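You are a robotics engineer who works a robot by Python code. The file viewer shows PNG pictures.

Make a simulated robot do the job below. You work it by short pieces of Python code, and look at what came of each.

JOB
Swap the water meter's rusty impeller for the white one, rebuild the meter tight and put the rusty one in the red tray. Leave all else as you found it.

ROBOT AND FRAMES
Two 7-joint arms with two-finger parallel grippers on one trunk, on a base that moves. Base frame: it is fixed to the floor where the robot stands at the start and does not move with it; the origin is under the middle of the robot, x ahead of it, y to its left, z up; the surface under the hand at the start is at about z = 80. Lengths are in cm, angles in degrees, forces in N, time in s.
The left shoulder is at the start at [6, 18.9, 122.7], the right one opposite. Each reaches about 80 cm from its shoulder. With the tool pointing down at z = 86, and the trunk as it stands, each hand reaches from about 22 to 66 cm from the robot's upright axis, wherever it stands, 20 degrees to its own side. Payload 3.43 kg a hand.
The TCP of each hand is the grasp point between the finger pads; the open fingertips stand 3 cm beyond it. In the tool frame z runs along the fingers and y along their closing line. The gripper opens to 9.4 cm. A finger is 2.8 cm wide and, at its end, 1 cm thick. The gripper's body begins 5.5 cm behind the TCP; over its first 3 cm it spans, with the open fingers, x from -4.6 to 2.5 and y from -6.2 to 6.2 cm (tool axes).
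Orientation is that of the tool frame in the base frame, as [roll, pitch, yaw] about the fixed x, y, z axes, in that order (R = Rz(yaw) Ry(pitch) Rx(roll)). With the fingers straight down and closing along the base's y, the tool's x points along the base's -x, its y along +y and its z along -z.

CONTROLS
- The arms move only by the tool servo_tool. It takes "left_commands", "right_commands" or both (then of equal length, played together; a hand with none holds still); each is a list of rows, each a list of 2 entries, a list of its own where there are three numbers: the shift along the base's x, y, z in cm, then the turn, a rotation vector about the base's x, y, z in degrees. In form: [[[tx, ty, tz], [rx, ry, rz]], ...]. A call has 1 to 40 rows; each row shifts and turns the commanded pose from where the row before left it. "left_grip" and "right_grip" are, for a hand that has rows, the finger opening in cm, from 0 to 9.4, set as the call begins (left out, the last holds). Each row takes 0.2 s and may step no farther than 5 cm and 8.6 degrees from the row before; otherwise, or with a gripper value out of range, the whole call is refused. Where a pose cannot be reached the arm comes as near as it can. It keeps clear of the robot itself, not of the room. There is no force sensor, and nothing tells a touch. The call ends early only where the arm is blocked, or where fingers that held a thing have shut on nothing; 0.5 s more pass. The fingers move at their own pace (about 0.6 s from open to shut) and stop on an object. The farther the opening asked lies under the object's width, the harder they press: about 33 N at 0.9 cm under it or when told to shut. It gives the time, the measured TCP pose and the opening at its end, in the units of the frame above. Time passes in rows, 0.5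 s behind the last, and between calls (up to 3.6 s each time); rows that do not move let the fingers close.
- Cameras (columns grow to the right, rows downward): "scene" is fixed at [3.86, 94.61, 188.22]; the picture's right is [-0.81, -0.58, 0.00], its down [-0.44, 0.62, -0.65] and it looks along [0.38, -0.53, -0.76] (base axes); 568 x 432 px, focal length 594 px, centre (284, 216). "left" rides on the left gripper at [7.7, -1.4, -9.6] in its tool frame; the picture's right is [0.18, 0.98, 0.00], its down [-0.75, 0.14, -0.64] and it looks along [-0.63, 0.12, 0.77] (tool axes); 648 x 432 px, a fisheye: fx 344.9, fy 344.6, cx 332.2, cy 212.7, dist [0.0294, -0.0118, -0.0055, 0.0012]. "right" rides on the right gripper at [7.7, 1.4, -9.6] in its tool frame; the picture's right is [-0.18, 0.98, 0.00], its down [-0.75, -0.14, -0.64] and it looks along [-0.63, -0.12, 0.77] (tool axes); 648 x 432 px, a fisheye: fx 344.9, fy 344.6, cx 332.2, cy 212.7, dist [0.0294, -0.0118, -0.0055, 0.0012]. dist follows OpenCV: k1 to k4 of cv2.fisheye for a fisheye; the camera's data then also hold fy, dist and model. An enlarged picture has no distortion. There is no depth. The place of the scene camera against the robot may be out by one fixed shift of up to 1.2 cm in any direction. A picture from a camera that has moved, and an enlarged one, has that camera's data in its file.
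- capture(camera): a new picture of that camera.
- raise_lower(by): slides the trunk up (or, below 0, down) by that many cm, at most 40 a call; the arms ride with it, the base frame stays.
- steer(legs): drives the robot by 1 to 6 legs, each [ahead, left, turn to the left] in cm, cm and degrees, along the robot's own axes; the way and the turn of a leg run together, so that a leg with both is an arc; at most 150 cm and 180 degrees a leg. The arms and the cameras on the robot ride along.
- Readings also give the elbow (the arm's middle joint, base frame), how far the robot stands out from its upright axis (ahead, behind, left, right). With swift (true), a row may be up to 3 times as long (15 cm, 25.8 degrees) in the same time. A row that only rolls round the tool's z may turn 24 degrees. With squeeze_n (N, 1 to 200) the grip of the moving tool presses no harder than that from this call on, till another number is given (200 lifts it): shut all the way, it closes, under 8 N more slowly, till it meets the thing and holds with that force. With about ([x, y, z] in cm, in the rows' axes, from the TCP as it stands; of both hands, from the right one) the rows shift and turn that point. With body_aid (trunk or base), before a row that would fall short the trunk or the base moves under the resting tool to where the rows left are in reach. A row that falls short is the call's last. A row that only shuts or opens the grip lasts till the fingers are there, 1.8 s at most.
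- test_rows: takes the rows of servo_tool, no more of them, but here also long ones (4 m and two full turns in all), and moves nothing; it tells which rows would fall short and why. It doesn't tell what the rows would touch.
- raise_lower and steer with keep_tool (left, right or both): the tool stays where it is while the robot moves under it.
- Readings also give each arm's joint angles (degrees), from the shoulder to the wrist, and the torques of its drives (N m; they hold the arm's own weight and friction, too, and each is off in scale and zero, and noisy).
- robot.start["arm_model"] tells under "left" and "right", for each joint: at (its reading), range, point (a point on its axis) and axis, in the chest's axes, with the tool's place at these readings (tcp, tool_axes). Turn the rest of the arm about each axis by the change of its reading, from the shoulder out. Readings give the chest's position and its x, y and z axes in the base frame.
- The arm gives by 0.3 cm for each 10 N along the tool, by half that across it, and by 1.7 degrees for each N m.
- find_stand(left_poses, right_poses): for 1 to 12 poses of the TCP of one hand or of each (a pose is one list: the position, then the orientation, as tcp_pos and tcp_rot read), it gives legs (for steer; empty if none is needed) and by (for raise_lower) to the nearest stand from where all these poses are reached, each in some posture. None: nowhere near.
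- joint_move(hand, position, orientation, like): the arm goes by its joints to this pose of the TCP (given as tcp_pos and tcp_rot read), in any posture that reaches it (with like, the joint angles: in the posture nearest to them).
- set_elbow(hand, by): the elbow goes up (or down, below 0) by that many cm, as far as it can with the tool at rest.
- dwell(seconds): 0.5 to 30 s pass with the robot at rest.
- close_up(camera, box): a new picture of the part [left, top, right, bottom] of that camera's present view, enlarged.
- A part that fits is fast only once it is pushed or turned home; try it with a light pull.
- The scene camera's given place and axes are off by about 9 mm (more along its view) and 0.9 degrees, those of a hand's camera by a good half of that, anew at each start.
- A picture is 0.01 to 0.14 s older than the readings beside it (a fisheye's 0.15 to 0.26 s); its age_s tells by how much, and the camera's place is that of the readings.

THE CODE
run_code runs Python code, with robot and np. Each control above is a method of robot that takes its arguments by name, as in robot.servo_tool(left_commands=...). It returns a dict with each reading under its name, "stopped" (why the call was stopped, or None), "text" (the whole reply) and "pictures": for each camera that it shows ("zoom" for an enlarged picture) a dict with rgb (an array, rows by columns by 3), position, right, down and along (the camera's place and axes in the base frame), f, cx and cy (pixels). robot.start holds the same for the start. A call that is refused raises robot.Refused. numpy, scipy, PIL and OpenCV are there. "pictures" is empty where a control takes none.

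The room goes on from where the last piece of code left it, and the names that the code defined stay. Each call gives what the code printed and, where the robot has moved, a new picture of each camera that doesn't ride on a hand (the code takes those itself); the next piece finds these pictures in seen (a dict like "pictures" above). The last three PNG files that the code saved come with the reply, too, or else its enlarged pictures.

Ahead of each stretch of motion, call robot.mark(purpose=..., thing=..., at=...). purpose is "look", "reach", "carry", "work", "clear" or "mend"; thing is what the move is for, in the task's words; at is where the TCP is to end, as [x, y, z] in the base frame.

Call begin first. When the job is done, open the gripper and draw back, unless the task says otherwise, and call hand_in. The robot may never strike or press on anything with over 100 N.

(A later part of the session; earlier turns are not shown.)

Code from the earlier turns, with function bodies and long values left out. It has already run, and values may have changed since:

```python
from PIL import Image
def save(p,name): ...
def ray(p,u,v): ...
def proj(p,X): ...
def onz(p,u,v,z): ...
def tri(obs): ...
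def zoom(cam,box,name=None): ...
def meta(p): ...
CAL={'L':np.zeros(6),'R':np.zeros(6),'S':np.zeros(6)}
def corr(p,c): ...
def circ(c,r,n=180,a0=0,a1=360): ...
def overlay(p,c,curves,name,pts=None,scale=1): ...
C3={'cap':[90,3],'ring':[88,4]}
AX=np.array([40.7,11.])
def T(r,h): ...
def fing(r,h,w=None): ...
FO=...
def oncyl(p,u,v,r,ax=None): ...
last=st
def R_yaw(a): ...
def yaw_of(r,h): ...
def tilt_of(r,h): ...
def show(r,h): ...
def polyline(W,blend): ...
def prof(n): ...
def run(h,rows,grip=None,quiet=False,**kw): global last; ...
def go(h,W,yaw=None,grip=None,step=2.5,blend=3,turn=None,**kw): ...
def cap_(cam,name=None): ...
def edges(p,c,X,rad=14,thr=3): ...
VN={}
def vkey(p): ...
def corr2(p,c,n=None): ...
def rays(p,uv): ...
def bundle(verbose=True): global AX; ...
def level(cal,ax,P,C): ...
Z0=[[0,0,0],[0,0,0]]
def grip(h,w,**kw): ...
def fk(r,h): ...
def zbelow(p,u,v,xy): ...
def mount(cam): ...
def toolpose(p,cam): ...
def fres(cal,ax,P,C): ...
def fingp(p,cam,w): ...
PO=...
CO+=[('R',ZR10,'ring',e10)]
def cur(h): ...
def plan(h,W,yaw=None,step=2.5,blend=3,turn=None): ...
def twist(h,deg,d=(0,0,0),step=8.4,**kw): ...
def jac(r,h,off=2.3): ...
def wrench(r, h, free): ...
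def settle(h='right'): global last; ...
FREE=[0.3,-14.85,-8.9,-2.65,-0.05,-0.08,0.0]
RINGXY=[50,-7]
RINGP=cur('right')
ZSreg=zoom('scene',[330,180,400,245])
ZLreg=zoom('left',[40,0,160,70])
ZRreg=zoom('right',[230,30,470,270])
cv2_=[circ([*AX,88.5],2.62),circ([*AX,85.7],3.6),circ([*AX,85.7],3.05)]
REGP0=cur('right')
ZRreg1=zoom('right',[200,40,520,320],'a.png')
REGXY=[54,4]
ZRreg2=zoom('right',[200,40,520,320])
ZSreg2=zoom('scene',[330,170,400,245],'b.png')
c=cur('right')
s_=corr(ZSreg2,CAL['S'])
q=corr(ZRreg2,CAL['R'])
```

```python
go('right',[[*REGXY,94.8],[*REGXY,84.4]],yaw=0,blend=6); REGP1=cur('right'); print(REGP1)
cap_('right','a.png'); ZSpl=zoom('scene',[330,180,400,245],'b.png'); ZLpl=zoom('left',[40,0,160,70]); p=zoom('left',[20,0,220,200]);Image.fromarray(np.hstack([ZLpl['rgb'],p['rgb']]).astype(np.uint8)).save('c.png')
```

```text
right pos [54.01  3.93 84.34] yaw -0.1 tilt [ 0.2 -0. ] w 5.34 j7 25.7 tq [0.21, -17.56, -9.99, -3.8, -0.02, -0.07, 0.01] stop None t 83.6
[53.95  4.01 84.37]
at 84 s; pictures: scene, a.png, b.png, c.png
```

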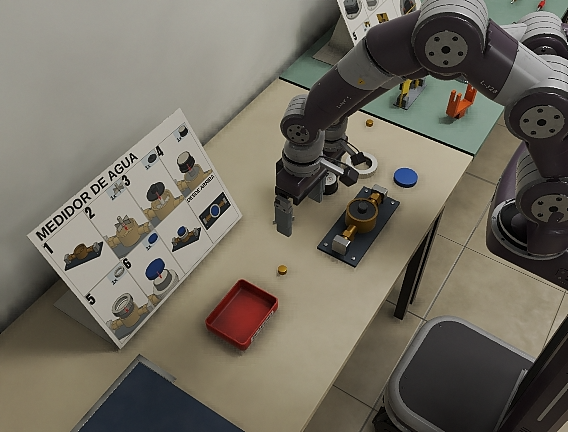

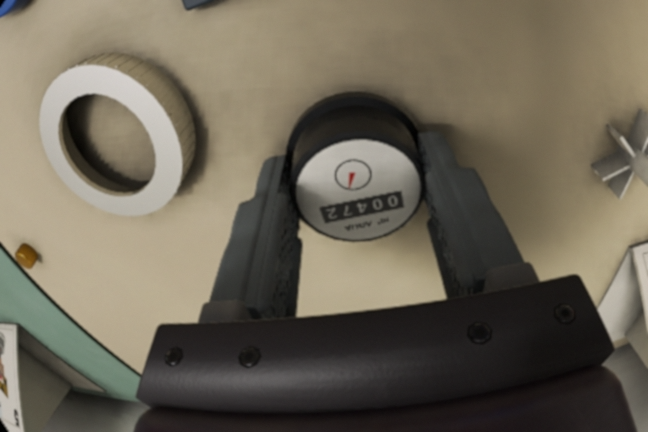

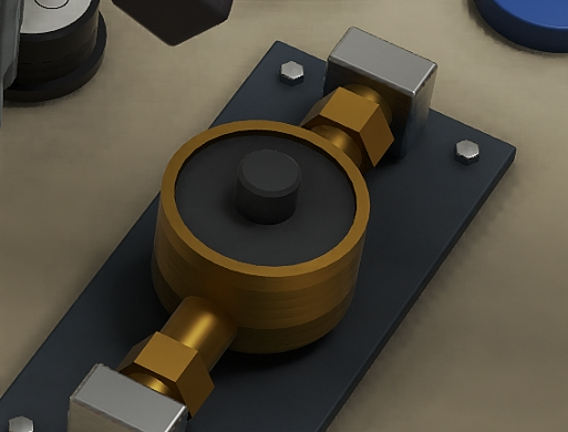

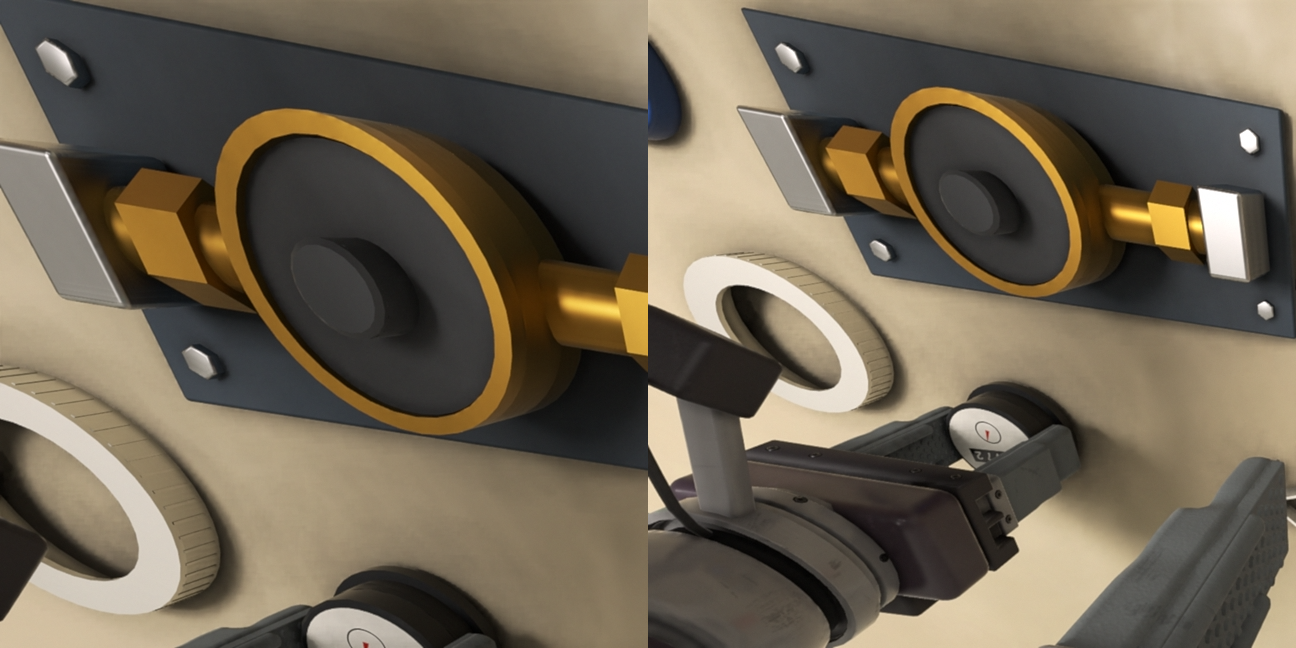

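```python
ZRimp=zoom('right',[560,90,648,220]); Rimp=cap_('right')
run('right',[[[0,0,-0.15],[0,0,0]],Z0]); REGP1=cur('right'); print(REGP1)
robot.mark(purpose='clear',thing='register',at=[*REGXY,84.3])
grip('right',7.0)
robot.mark(purpose='reach',thing='knob of the sealing plate',at=[40.54,10.08,88.9])
go('right',[[*REGP1[:2],94],[40.54,10.05,94],[40.54,10.05,91.5]],yaw=0,blend=4)
ZRpl=zoom('right',[230,30,470,270])
cv2_=[circ([*AX,86.9],1.1,60),circ([*AX,85.7],3.6),circ([*AX,85.4],1.1,60)]
overlay(ZRpl,CAL['R'],cv2_,'a.png');overlay(ZSpl,CAL['S'],cv2_,'b.png');save(ZRimp,'c.png')
```

```text
right pos [53.92  3.95 84.28] yaw -0.1 tilt [ 0.2 -0. ] w 5.34 j7 25.7 tq [0.13, -17.26, -10.21, -3.91, -0.09, 0.08, 0.04] stop None t 84.4
[53.91  3.99 84.3 ]
right pos [53.93  4.   84.28] yaw 0.5 tilt [ 0.1 -0.2] w 7.04 j7 25.2 tq [0.41, -16.83, -9.87, -3.78, -0.02, -0.05, 0.03] stop None t 85.0
right pos [40.67  9.9  91.53] yaw -0.2 tilt [0.1 0.3] w 7.04 j7 39.7 tq [0.89, -14.75, -8.85, -2.7, 0.02, -0.07, -0.02] stop None t 87.9
at 88 s; pictures: scene, a.png, b.png, c.png
```

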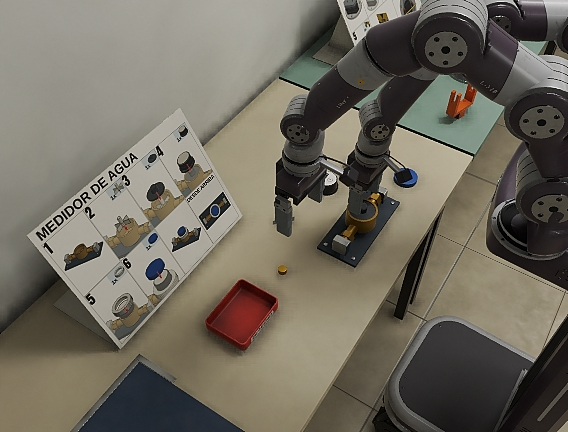

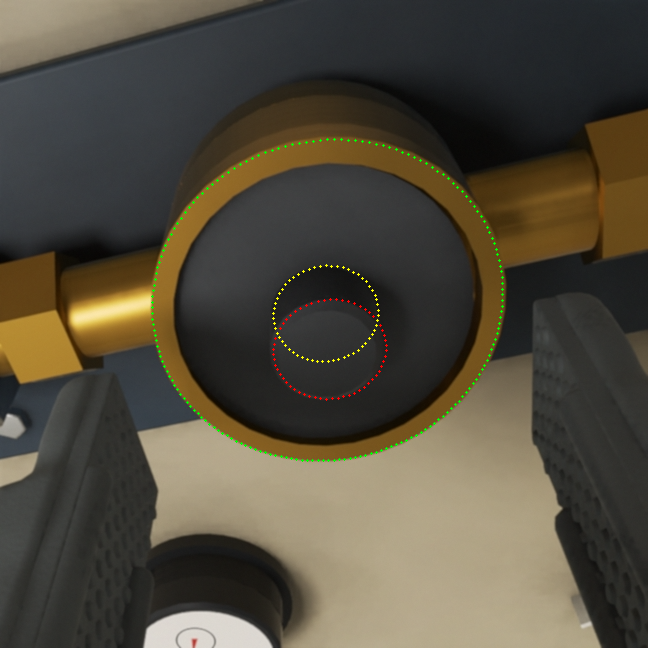

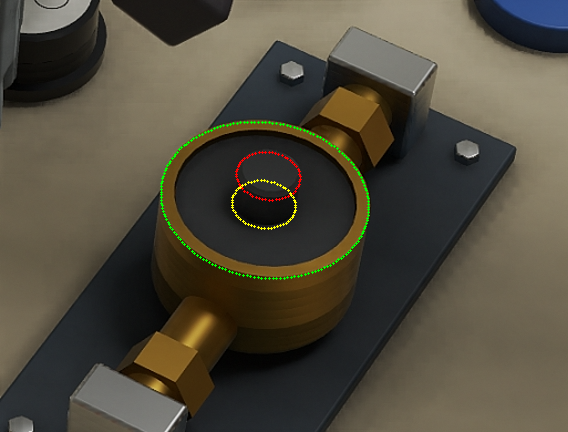

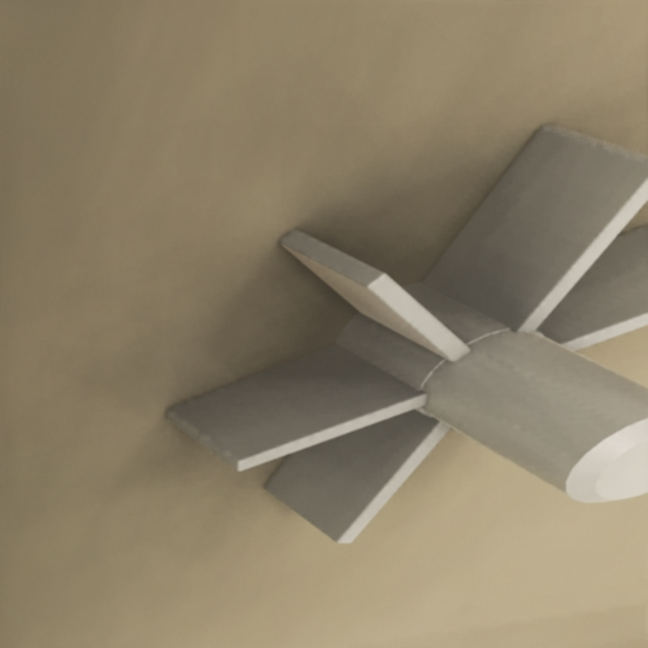

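```python
go('right',[[40.58,10.04,88.97]],yaw=0,grip=4.2,step=0.9)
grip('right',0,squeeze_n=22); PLP0=cur('right'); print(PLP0,wrench(last,'right',FREE)); rdpl=last
ZRpl1=zoom('right',[230,50,470,290])
robot.mark(purpose='carry',thing='sealing plate out of the meter',at=[38,-9,96])
go('right',[[*PLP0[:2],93.5]],step=0.7); print(cur('right'),wrench(last,'right',FREE))
ZRpl2=zoom('right',[230,50,470,290]);Image.fromarray(np.hstack([ZRpl1['rgb'],ZRpl2['rgb']]).astype(np.uint8)).save('a.png')
ZSpl2=zoom('scene',[330,170,400,245],'b.png'); ZLpl2=zoom('left',[20,0,200,100],'c.png')
```

```text
right pos [40.5  10.01 88.81] yaw -0.1 tilt [-0.1  0.1] w 4.17 j7 40.0 tq [0.65, -15.01, -8.91, -2.58, 0.02, -0.08, -0.03] stop None t 89.1
right pos [40.51 10.   88.85] yaw -0.1 tilt [-0.1  0.1] w 2.1 j7 40.1 tq [0.5, -14.28, -9.31, -3.05, 0.03, 0.07, -0.04] stop None t 90.3
[40.48 10.05 88.89] [ 1.82  0.97 -0.41 -0.15  0.63  0.03]
right pos [40.5  10.16 93.5 ] yaw -0.1 tilt [-0.1  0.1] w 2.1 j7 40.0 tq [0.39, -14.79, -9.42, -2.78, -0.08, 0.07, 0.05] stop None t 92.4
[40.48 10.12 93.52] [ 0.43  0.19  0.96 -0.23  0.12 -0.05]
at 92 s; pictures: scene, a.png, b.png, c.png
```

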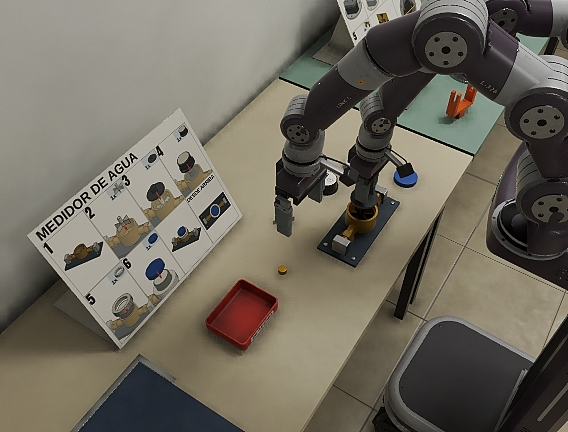

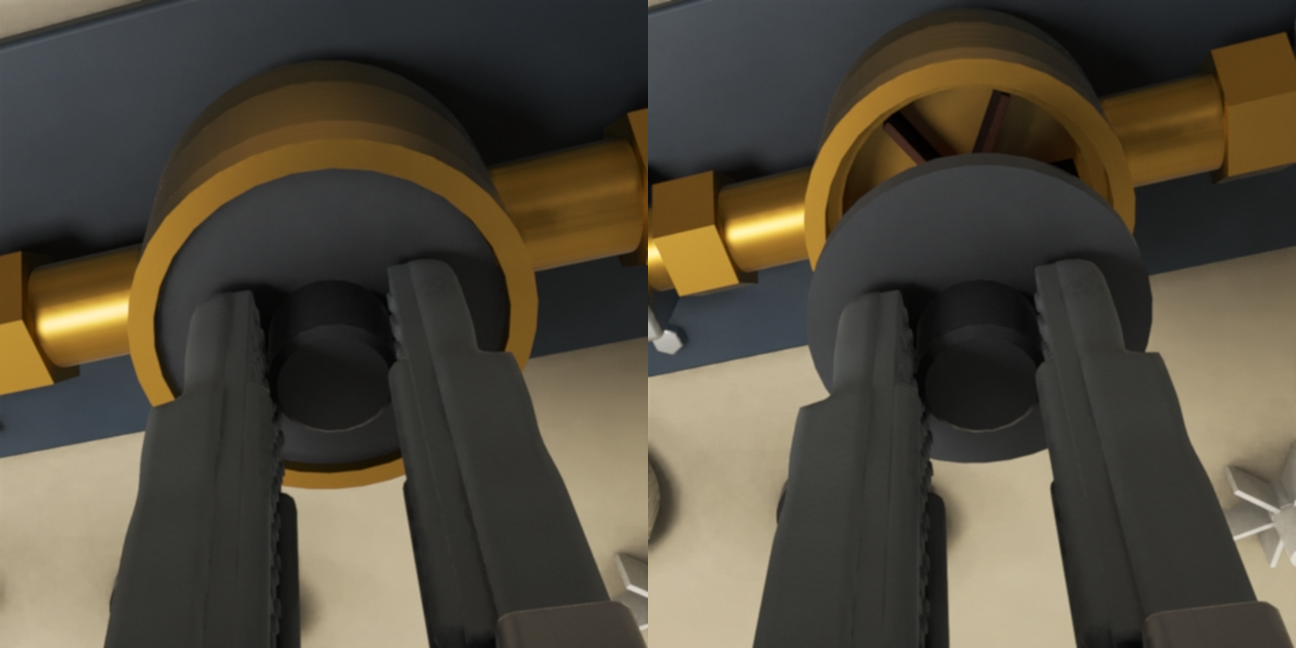

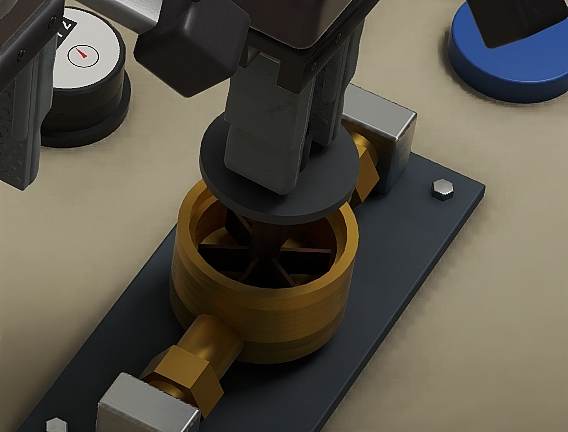

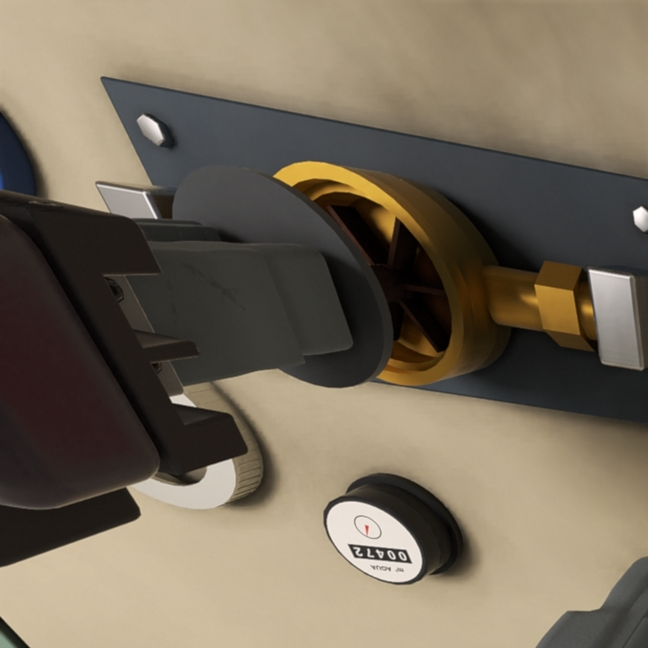

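```python
ZRimp2=zoom('right',[420,185,520,285])
go('right',[[40,-10,94]],yaw=0)
ZRi=zoom('right',[520,70,648,190],'a.png')
ZSi=zoom('scene',[330,180,400,245]); ZLi=zoom('left',[40,0,160,70])
def gam(p,g=0.6):
    q=dict(p);q['rgb']=np.clip((np.asarray(p['rgb'])/255.)**g*255,0,255); return q
save(gam(ZSi),'b.png');Image.fromarray(np.hstack([gam(ZLi)['rgb'],ZRimp2['rgb']]).astype(np.uint8)).save('c.png')
```

```text
right pos [ 40.06 -10.06  93.93] yaw -0.1 tilt [-0.1  0.1] w 2.1 j7 14.7 tq [0.23, -11.44, -7.86, -2.04, 0.05, -0.04, -0.03] stop None t 95.6
at 96 s; pictures: scene, a.png, b.png, c.png
```

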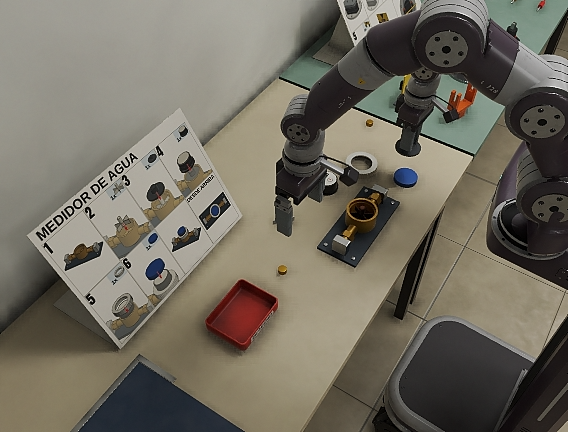

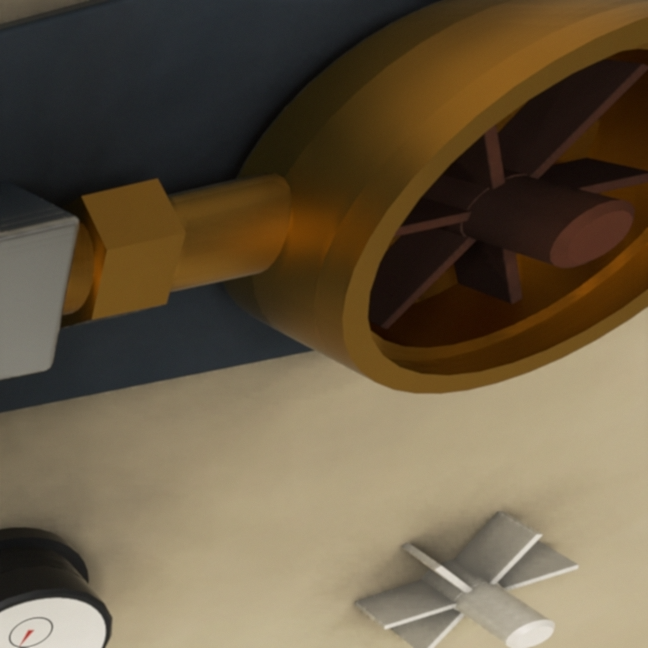

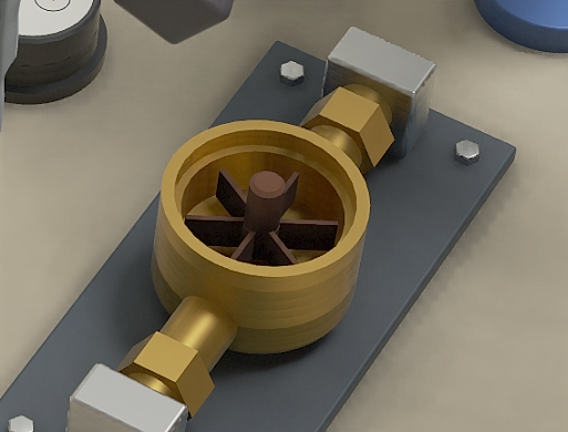

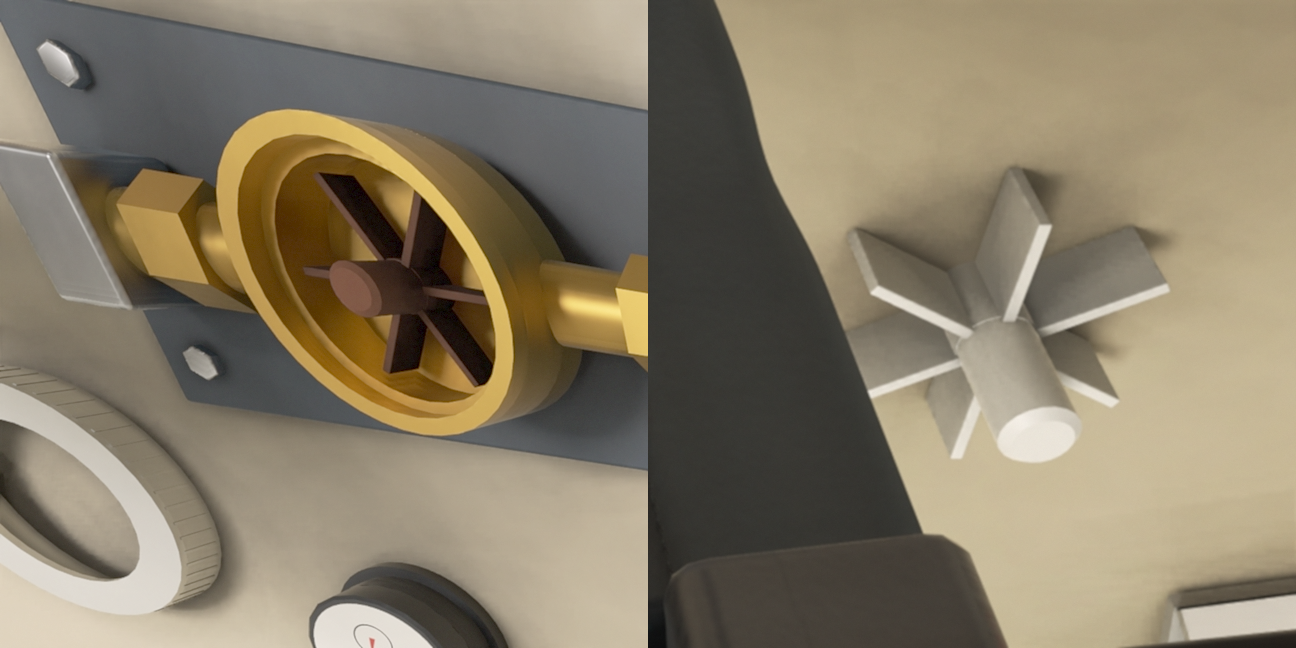

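```python
S_=corr(ZSi,CAL['S']);L_=corr(ZLi,CAL['L']);R_=corr(ZRi,CAL['R'])
print('rusty top',tri([(S_,267,182),(L_,351,289),(R_,596,235)]),tri([(S_,267,182),(L_,351,289)]),zbelow(S_,267,182,AX),zbelow(L_,351,289,AX),zbelow(R_,596,235,AX))
print('vane tip',tri([(S_,221,170),(L_,304,270),(R_,384,328)]),tri([(L_,387,372),(R_,515,302)]))
a=corr(ZRimp,CAL['R']);b=corr(ZRimp2,CAL['R'])
print('white top',tri([(b,391,437),(R_,533,635)]),tri([(b,391,437),(a,645,468)]))
for n,u,v in[('vA top',(376,285),(224,291)),('vA bot',(288,237),(203,233)),('vC top',(345,542),(309,458))]: print(n,tri([(a,*u),(b,*v)]))
print(tri([(b,396,226),(R_,540,536)]),tri([(b,520,289),(R_,577,565)]),tri([(b,366,168),(R_,501,512)]))
tips=np.array([onz(b,*uv,81.7) for uv in[(224,291),(396,226),(520,289),(468,403),(309,458)]]);print(tips,(tips[0]+tips[3])/2,(tips[1]+tips[4])/2)
print('hub d',np.linalg.norm(onz(b,349,441,84)-onz(b,433,425,84)))
```

```text
rusty top (array([40.5 , 10.02, 86.56]), [0.06, 0.05, 0.09]) (array([40.54, 10.03, 86.61]), [0.03, 0.03]) [40.55 10.05 86.58] [40.52 10.05 86.68] [40.45 10.1  86.47]
vane tip (array([41.89,  8.41, 85.15]), [1.16, 1.47, 0.55]) (array([42.24,  9.93, 85.99]), [0.33, 0.33])
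white top (array([55.67, 19.54, 83.43]), [0.12, 0.12]) (array([55.83, 19.58, 83.37]), [0.07, 0.07])
vA top (array([54.09, 17.53, 81.49]), [0.08, 0.08])
vA bot (array([54.09, 17.57, 80.11]), [0.08, 0.08])
vC top (array([58.36, 19.12, 81.44]), [0.11, 0.11])
(array([53.17, 20.05, 81.48]), [0.09, 0.09]) (array([54.88, 22.09, 81.42]), [0.15, 0.15]) (array([53.17, 20.07, 80.1 ]), [0.09, 0.09])
[[53.97 17.5  81.7 ]
 [53.09 19.98 81.7 ]
 [54.81 22.   81.7 ]
 [57.32 21.53 81.7 ]
 [58.22 19.07 81.7 ]] [55.65 19.52 81.7 ] [55.65 19.53 81.7 ]
hub d 1.1946991149206054
at 96 s; pictures: none, as the robot has not moved
```

```python
robot.mark(purpose='reach',thing='rusty impeller',at=[40.55,10.06,88.25])
go('left',[[40.55,10.06,97],[40.55,10.06,91.5]],yaw=0,grip=2.6,blend=5)
c=settle('left'); FREEL=last['left_joint torques']
ZLa=zoom('left',[200,40,420,260])
cvb=[circ([*AX,86.58],.48,30),circ([*AX,85.7],3.6),circ([*AX,85.7],3.1)]
overlay(gam(ZLa),CAL['L'],cvb+fingp(ZLa,'L',last['left_width']),'a.png')
ZRj=zoom('right',[540,70,648,200]);overlay(gam(ZRj),CAL['R'],cvb+fingp(ZLa,'L',last['left_width']),'b.png'); L1=cap_('left','c.png')
```

```text
left pos [40.42  9.98 91.56] yaw 0.1 tilt [0.1 0.2] w 2.58 j7 15.6 tq [0.17, -17.6, -5.26, -2.07, -0.05, -0.04, 0.03] stop None t 99.4
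left pos [40.41  9.99 91.55] yaw 0.1 tilt [0.1 0.2] w 2.58 j7 15.6 tq [0.08, -17.75, -5.25, -2.12, -0.06, -0.03, 0.05] stop None t 99.9
  cur [40.46  9.98 91.58]
at 100 s; pictures: scene, a.png, b.png, c.png
```

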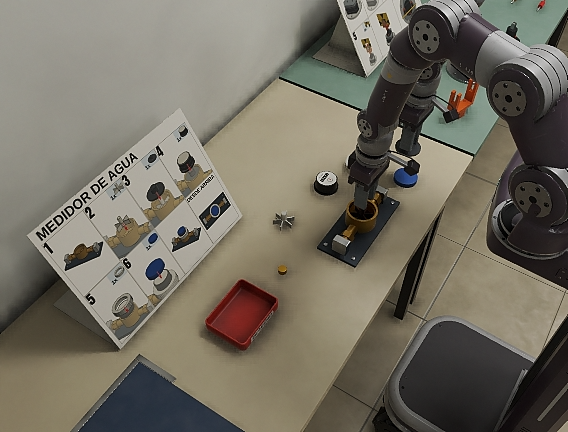

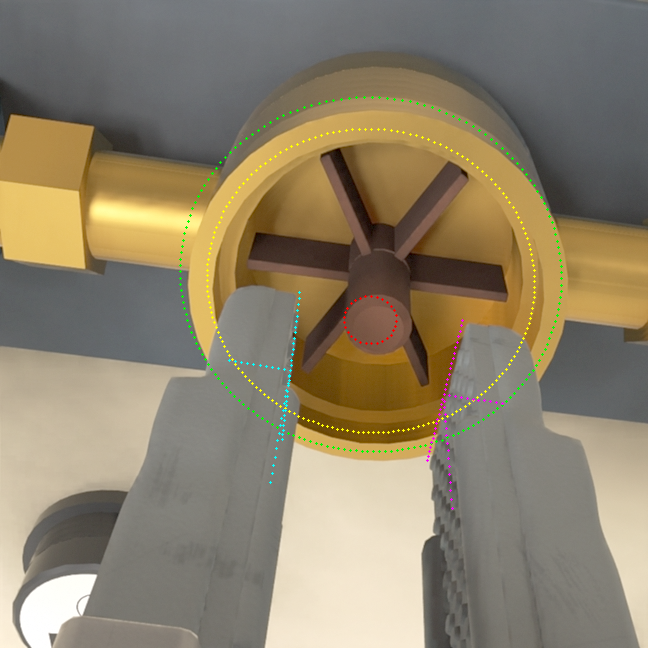

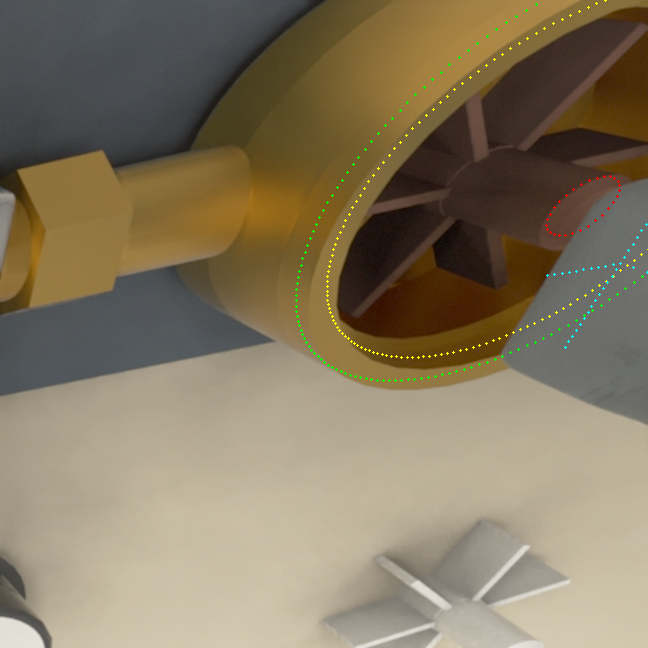

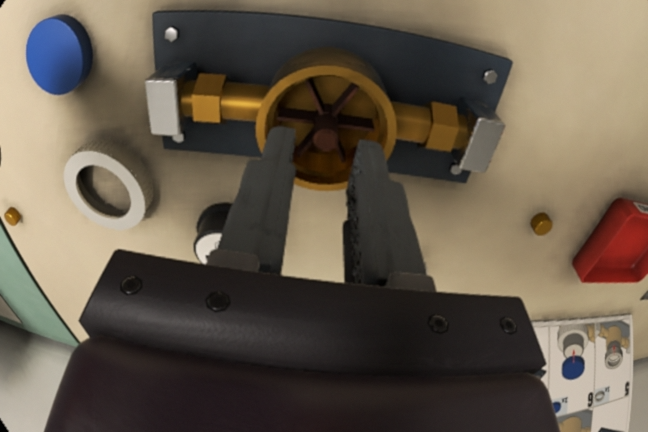

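```python
ZLb=zoom('left',[130,0,250,160],'b.png');ZLc=zoom('left',[420,45,530,195],'c.png')
ea=edges(ZLa,CAL['L'],circ([AX[0]+.2,AX[1]+.15,85.7],3.1,24,100,260),rad=8)+edges(ZLa,CAL['L'],circ([AX[0]+.2,AX[1]+.15,85.7],3.1,7,-20,20),rad=8)
eb=edges(ZLa,CAL['L'],circ([AX[0]+.2,AX[1]+.15,85.7],3.6,7,-20,18),rad=8)+edges(ZLa,CAL['L'],circ([AX[0]+.2,AX[1]+.15,85.7],3.6,4,60,78),rad=8)+edges(ZLa,CAL['L'],circ([AX[0]+.2,AX[1]+.15,85.7],3.6,4,-80,-60),rad=8)
ec=edges(ZRpl,CAL['R'],circ([*AX,85.7],3.1,40),rad=7); ed=edges(ZRpl,CAL['R'],circ([*AX,85.7],3.6,20,-70,70),rad=7)
ee=edges(ZLpl,CAL['L'],circ([AX[0]-.1,AX[1],85.7],3.1,40),rad=8); ef=edges(ZSpl,CAL['S'],circ([*AX,85.7],3.1,40),rad=4)
overlay(gam(ZLa),CAL['L'],[],'a.png',pts=ea+eb)
```

```text
at 100 s; pictures: b.png, c.png, a.png
```

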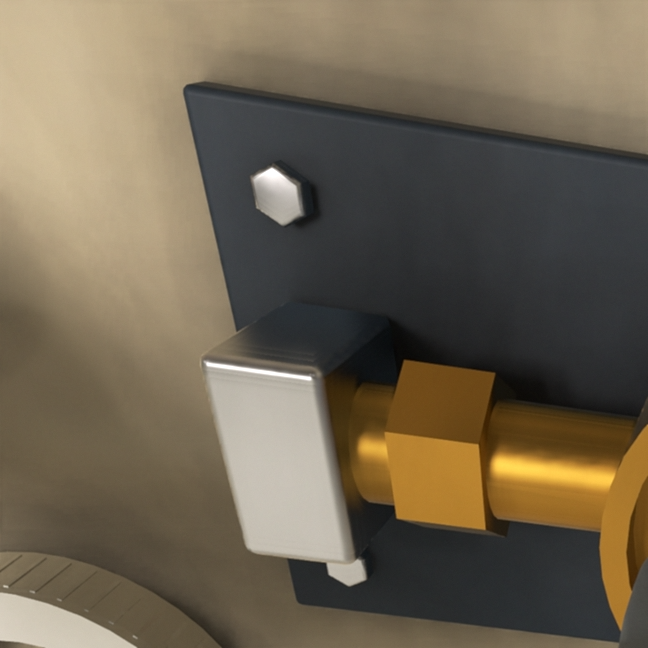

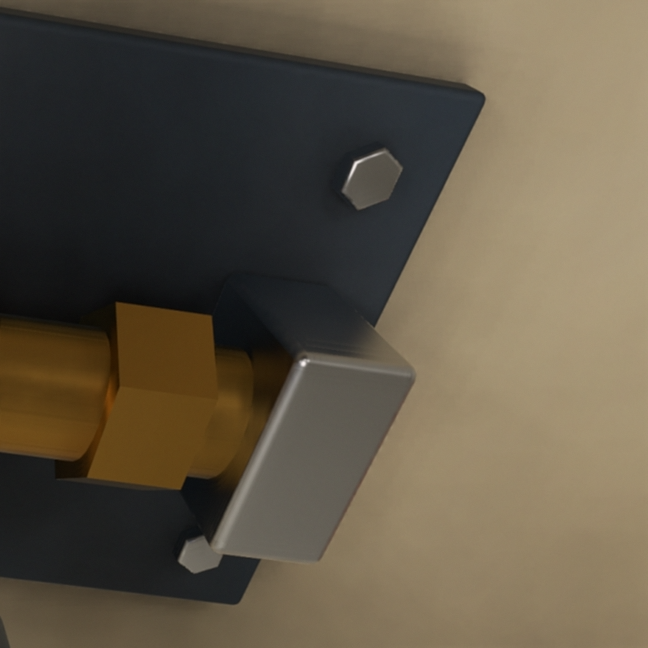

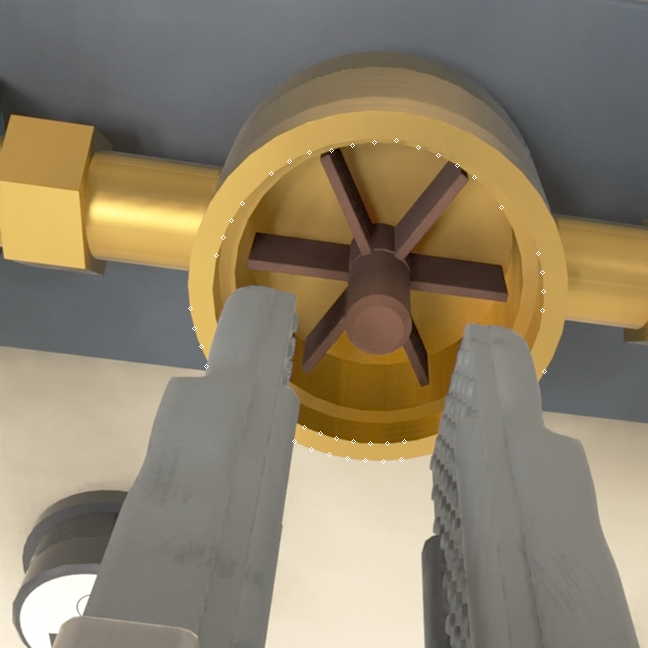

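```python
PO+=[('L',ZLb,'nr',277,195),('L',ZLb,'c_nr',184,89),('L',ZLb,'nut1',385,433),('L',ZLb,'nut2',478,443),('L',ZLb,'nut3',396,518),('L',ZLb,'nut4',486,529),('L',ZLc,'nl',372,179),('L',ZLc,'fl',201,554),('L',ZLc,'c_nl',486,96),
('L',ZLa,'hub',378,329),('S',ZSi,'hub',267,182),('L',ZLi,'hub',351,289),('L',ZLpl,'nut1',117,205),('L',ZLpl,'nut2',177,215),('L',ZLpl,'nut3',147,273),('L',ZLpl,'nut4',207,283)]
CO+=[('L',ZLa,'rimi',ea),('L',ZLa,'rimo',eb),('R',ZRpl,'rimi',ec),('R',ZRpl,'rimo',ed),('L',ZLpl,'rimi',ee),('S',ZSpl,'rimi',ef)]
C3['rimi']=[85.7,3.1];C3['rimo']=[85.7,3.6]
FO+=[('L',ZLa,'left',last,1,-1,297,293),('L',ZLa,'left',last,1,1,466,324)]
bundle()
print(toolpose(ZLa,'L')[0],VN[vkey(ZLa)],cur('left'))
```

```text
rms 0.648422494261652 max 3.7274297147779114
{'L': array([-0.21, -0.18,  0.17,  0.43,  0.04, -0.37]), 'R': array([-0.15, -0.46,  0.19, -0.91, -0.35,  0.09]), 'S': array([-0.14,  0.39,  0.23,  0.42, -1.11, -0.29])}
AX [40.56 10.07] [0.03 0.02]
{'c_nl': array([35.16, 21.39, 80.67]), 'c_nr': array([36.07, -1.6 , 80.64]), 'fl': array([43.77, 20.22, 81.19]), 'fr': array([44.58,  0.21, 81.18]), 'hub': array([40.51, 10.08, 86.71]), 'nl': array([36.56, 19.96, 81.18]), 'nr': array([37.34, -0.09, 81.17]), 'nut1': array([40.08,  2.43, 84.07]), 'nut2': array([40.01,  4.03, 84.09]), 'nut3': array([41.68,  2.47, 84.07]), 'nut4': array([41.62,  4.09, 84.1 ])}
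{'cap': array([88.83,  2.92]), 'rimi': array([85.86,  3.14]), 'rimo': array([85.83,  3.62]), 'ring': array([86.45,  4.06])} {'cap': array([0.08, 0.01]), 'rimi': array([0.08, 0.01]), 'rimo': array([0.1 , 0.04]), 'ring': array([0.08, 0.01])}
[array([-0.02, -0.01, -0.02, -0.  , -0.03, -0.01]), array([ 0.07, -0.02, -0.02,  0.02,  0.03,  0.13]), array([-0.01, -0.06,  0.02,  0.13,  0.09, -0.02]), array([ 0.  ,  0.02,  0.  , -0.05, -0.  , -0.04]), array([-0.01,  0.03, -0.1 , -0.04, -0.07, -0.04]), array([-0.06,  0.04, -0.01, -0.1 , -0.08, -0.  ]), array([-0.01, -0.01, -0.  ,  0.04, -0.01,  0.  ]), array([ 0.02, -0.  ,  0.  ,  0.  ,  0.01, -0.01]), array([-0.04, -0.01, -0.02, -0.01,  0.01,  0.  ]), array([ 0.06, -0.02,  0.01,  0.01,  0.01, -0.01]), array([0.04, 0.01, 0.09, 0.02, 0.03, 0.08])]
[40.6  10.06 91.65] [-0.06  0.04 -0.01 -0.1  -0.08 -0.  ] [40.46  9.98 91.58]
at 100 s; pictures: none, as the robot has not moved
```

```python
go('left',[[40.52,10.08,88.3]],yaw=0,step=0.8); print(cur('left'),wrench(last,'left',FREEL))
grip('left',0,squeeze_n=15); IMP0=cur('left'); print(IMP0,wrench(last,'left',FREEL)); rdimp=last
ZLd=zoom('left',[210,60,430,280])
robot.mark(purpose='carry',thing='rusty impeller to the red tray',at=[47.7,45.7,85.6])
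go('left',[[*IMP0[:2],93.5]],step=0.7); print(cur('left'),wrench(last,'left',FREEL))
ZLe=zoom('left',[210,60,430,280]);Image.fromarray(np.hstack([gam(ZLd)['rgb'],gam(ZLe)['rgb']]).astype(np.uint8)).save('a.png')
ZSe=zoom('scene',[330,180,400,245]); save(gam(ZSe),'b.png'); ZSt=zoom('scene',[190,265,300,365],'c.png')
```

```text
left pos [40.51 10.04 88.23] yaw 0.1 tilt [-0.   0.2] w 2.58 j7 15.7 tq [0.28, -18.98, -5.24, -1.74, -0.05, -0.15, 0.01] stop None t 101.6
[40.49 10.03 88.3 ] [-2.19  1.13  2.94 -0.33 -0.57 -0.03]
left pos [40.53 10.12 88.32] yaw -0.0 tilt [ 0.2 -0.1] w 1.14 j7 13.7 tq [0.51, -18.66, -4.93, -1.58, 0.01, -0.03, 0.01] stop None t 102.9
[40.43 10.05 88.33] [-2.17  1.65  2.42 -0.47 -0.44 -0.  ]
left pos [40.52 10.01 93.41] yaw -0.1 tilt [ 0.2 -0.1] w 1.13 j7 13.9 tq [0.25, -17.0, -5.47, -2.25, -0.03, 0.01, 0.02] stop None t 105.2
[40.43  9.96 93.46] [ 1.19  0.15 -1.1  -0.12  0.32 -0.02]
at 105 s; pictures: scene, a.png, b.png, c.png
```

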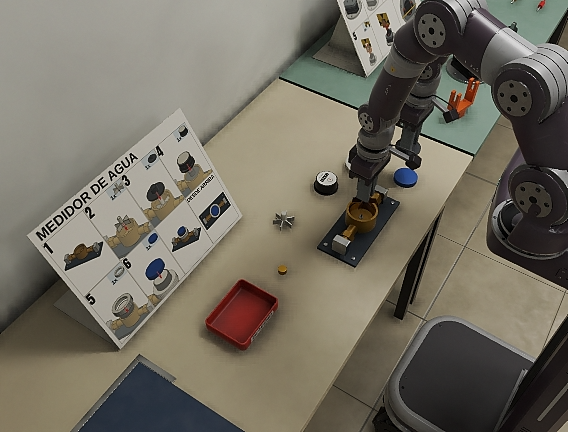

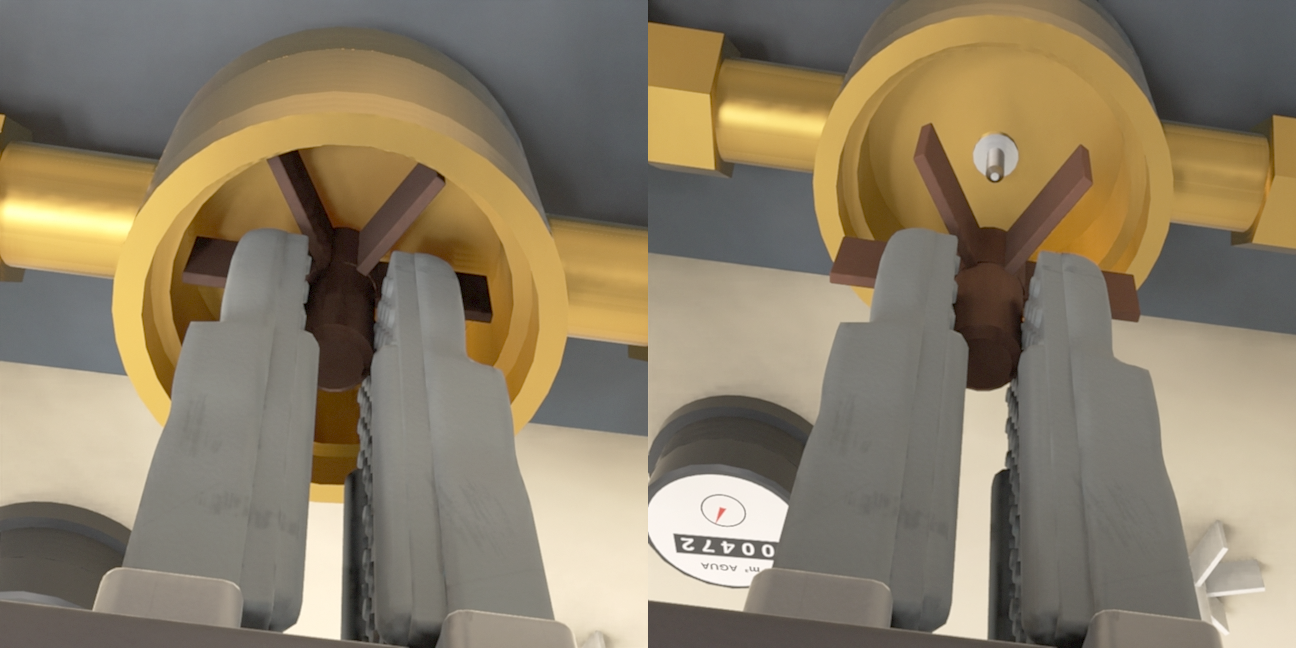

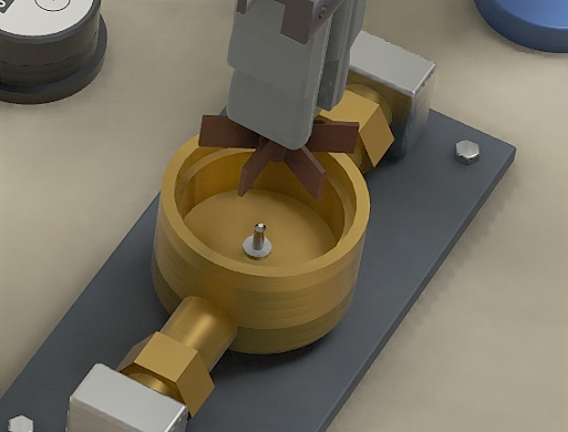

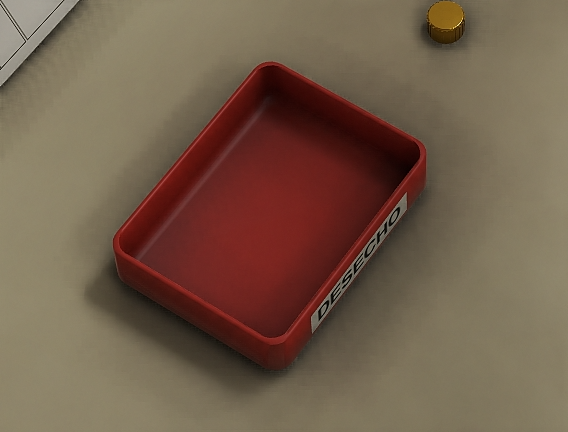

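```python
q=corr(ZSt,CAL['S']); tc=np.array([onz(q,*uv,83) for uv in[(268,60),(428,148),(277,346),(111,246)]]); print(tc,tc.mean(0)); TR=tc.mean(0)[:2]
print('pin tip',tri([(corr(ZSe,CAL['S']),261,225),(corr(ZLe,CAL['L']),347,177)]),'washer',tri([(corr(ZSe,CAL['S']),258,246),(corr(ZLe,CAL['L']),348,156)]))
go('left',[[*TR,94],[*TR,85.5]],yaw=0,blend=7,step=3); print(cur('left'))
cap_('left','a.png'); zoom('scene',[190,265,300,365],'b.png')
ZSpin=zoom('scene',[330,180,400,245]); ZRpin=zoom('right',[540,70,648,200],'c.png')
```

```text
[[52.81 39.87 83.  ]
 [43.32 39.45 83.  ]
 [42.79 52.1  83.  ]
 [52.38 52.48 83.  ]] [47.83 45.97 83.  ]
pin tip (array([40.6 ,  9.97, 84.29]), [0.04, 0.04]) washer (array([40.59,  9.98, 83.16]), [0.04, 0.04])
left pos [47.9  46.27 85.39] yaw 0.0 tilt [-0.2 -0.2] w 1.16 j7 -33.2 tq [-0.66, -22.01, -5.98, -3.79, 0.03, -0.31, 0.1] stop None t 108.9
[47.93 46.29 85.52]
at 109 s; pictures: scene, a.png, b.png, c.png
```

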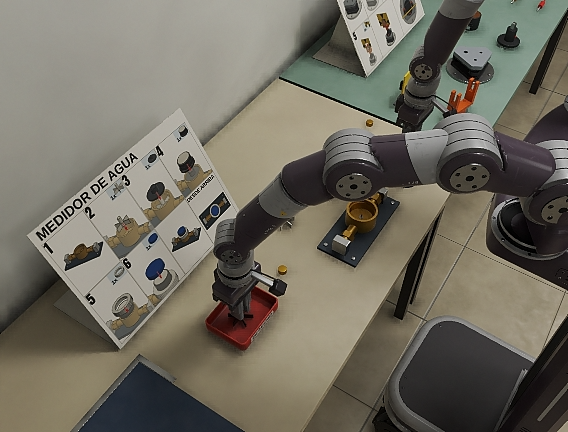

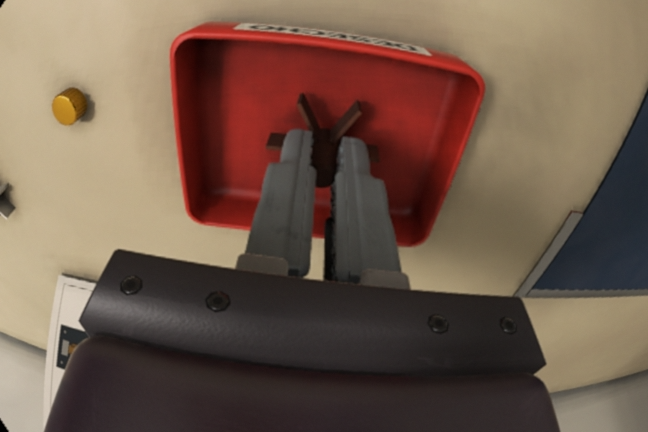

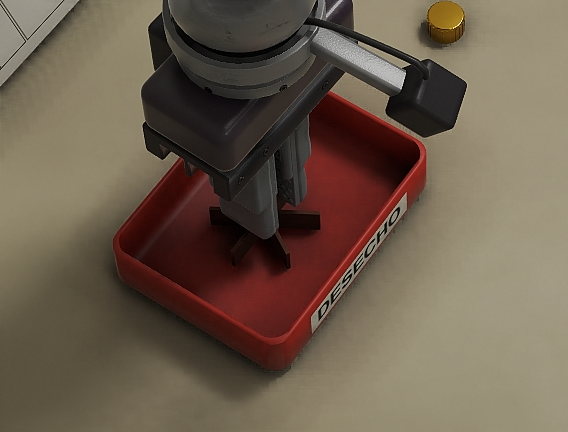

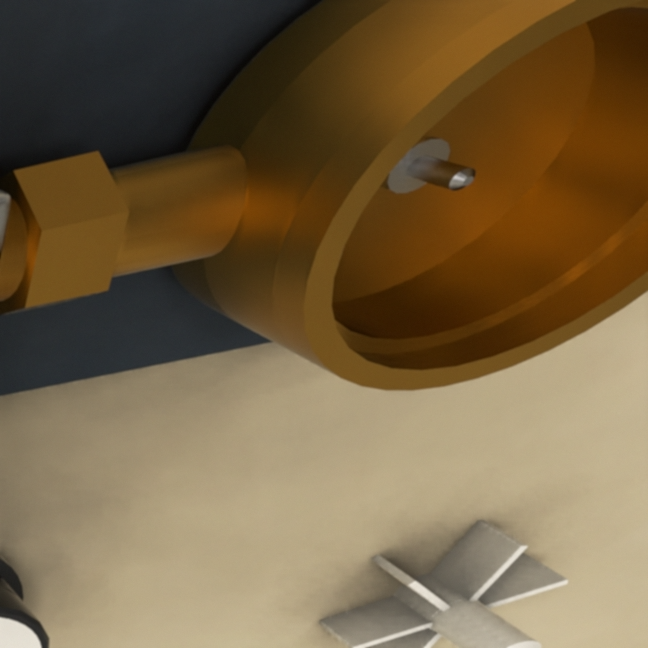

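```python
run('left',[[[0,0,-0.12],[0,0,0]]])
robot.mark(purpose='clear',thing='rusty impeller',at=[*TR,85.4])
grip('left',3.0); c=cur('left')
WI=[55.72,19.55]
robot.mark(purpose='reach',thing='white impeller',at=[*WI,85.1])
go('left',[[*c[:2],92],[*WI,92],[*WI,88]],yaw=0,blend=4,step=3)
settle('left')
ZLw=zoom('left',[230,60,410,240]); overlay(ZLw,CAL['L'],[circ([*WI,83.45],.48,30),circ([*WI,81.48],2.62)]+fingp(ZLw,'L',last['left_width']),'a.png')
zoom('scene',[190,190,330,365],'b.png')
```

```text
left pos [47.91 46.23 85.39] yaw 0.0 tilt [-0.1 -0.1] w 1.16 j7 -33.1 tq [-1.4, -19.41, -5.12, -3.01, 0.15, -0.22, 0.1] stop None t 109.2
left pos [47.89 46.12 85.18] yaw 0.0 tilt [-0.1 -0.1] w 3.03 j7 -33.0 tq [-0.31, -24.15, -6.52, -3.76, -0.05, 0.01, 0.07] stop None t 110.7
left pos [55.68 19.46 88.11] yaw -0.0 tilt [-0.2  0.2] w 3.03 j7 -0.4 tq [-0.08, -23.75, -6.35, -3.63, 0.01, -0.14, 0.05] stop None t 114.0
left pos [55.69 19.44 88.08] yaw -0.0 tilt [-0.2  0.2] w 3.03 j7 -0.4 tq [0.19, -24.01, -6.61, -3.49, -0.06, -0.05, 0.03] stop None t 114.5
  cur [55.58 19.43 88.09]
at 114 s; pictures: scene, a.png, b.png
```

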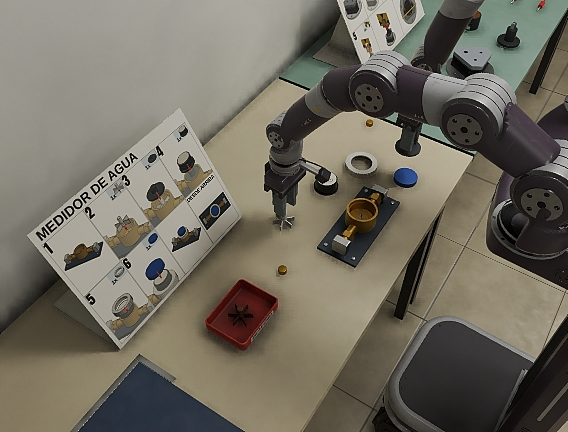

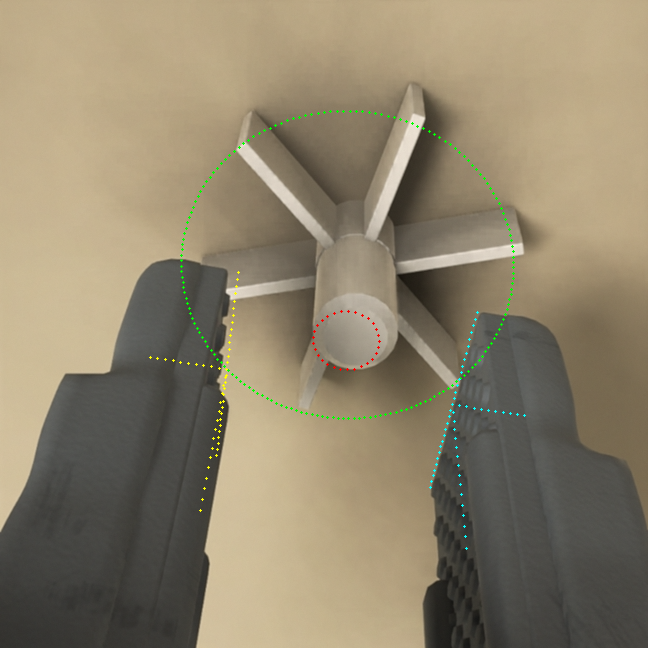

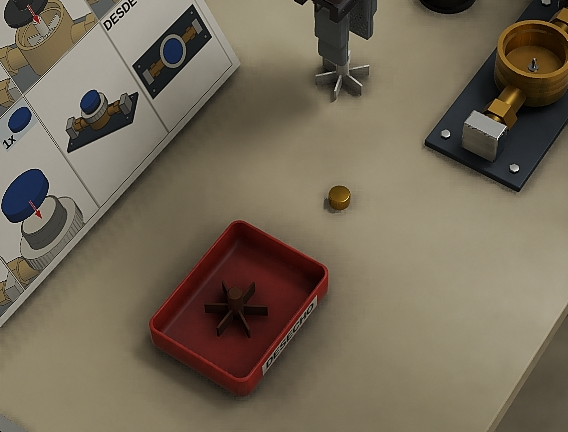

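```python
X=onz(corr(ZLw,CAL['L']),354,338,83.5); off=X-toolpose(ZLw,'L')[0]; c=cur('left'); print(X,off,c+off)
go('left',[[*(c+off)[:2],85.1]],yaw=0,step=0.9); print(cur('left'))
grip('left',0,squeeze_n=15); print(cur('left'))
ZLx=zoom('left',[210,60,430,280]);Image.fromarray(np.hstack([gam(ZLe)['rgb'],gam(ZLx,.8)['rgb']]).astype(np.uint8)).save('a.png')
```

```text
[55.63 19.65 83.5 ] [ 0.13  0.2  -4.62] [55.71 19.63 83.47]
left pos [55.73 19.74 85.05] yaw -0.0 tilt [ 0.2 -0.1] w 3.03 j7 -1.0 tq [0.45, -24.45, -6.3, -3.32, -0.04, -0.16, -0.01] stop None t 116.1
[55.69 19.73 85.09]
left pos [55.68 19.75 84.95] yaw 0.0 tilt [ 0.  -0.2] w 1.11 j7 -1.2 tq [0.07, -24.05, -6.47, -3.59, -0.03, -0.06, 0.05] stop None t 117.6
[55.71 19.71 85.  ]
at 118 s; pictures: scene, a.png
```

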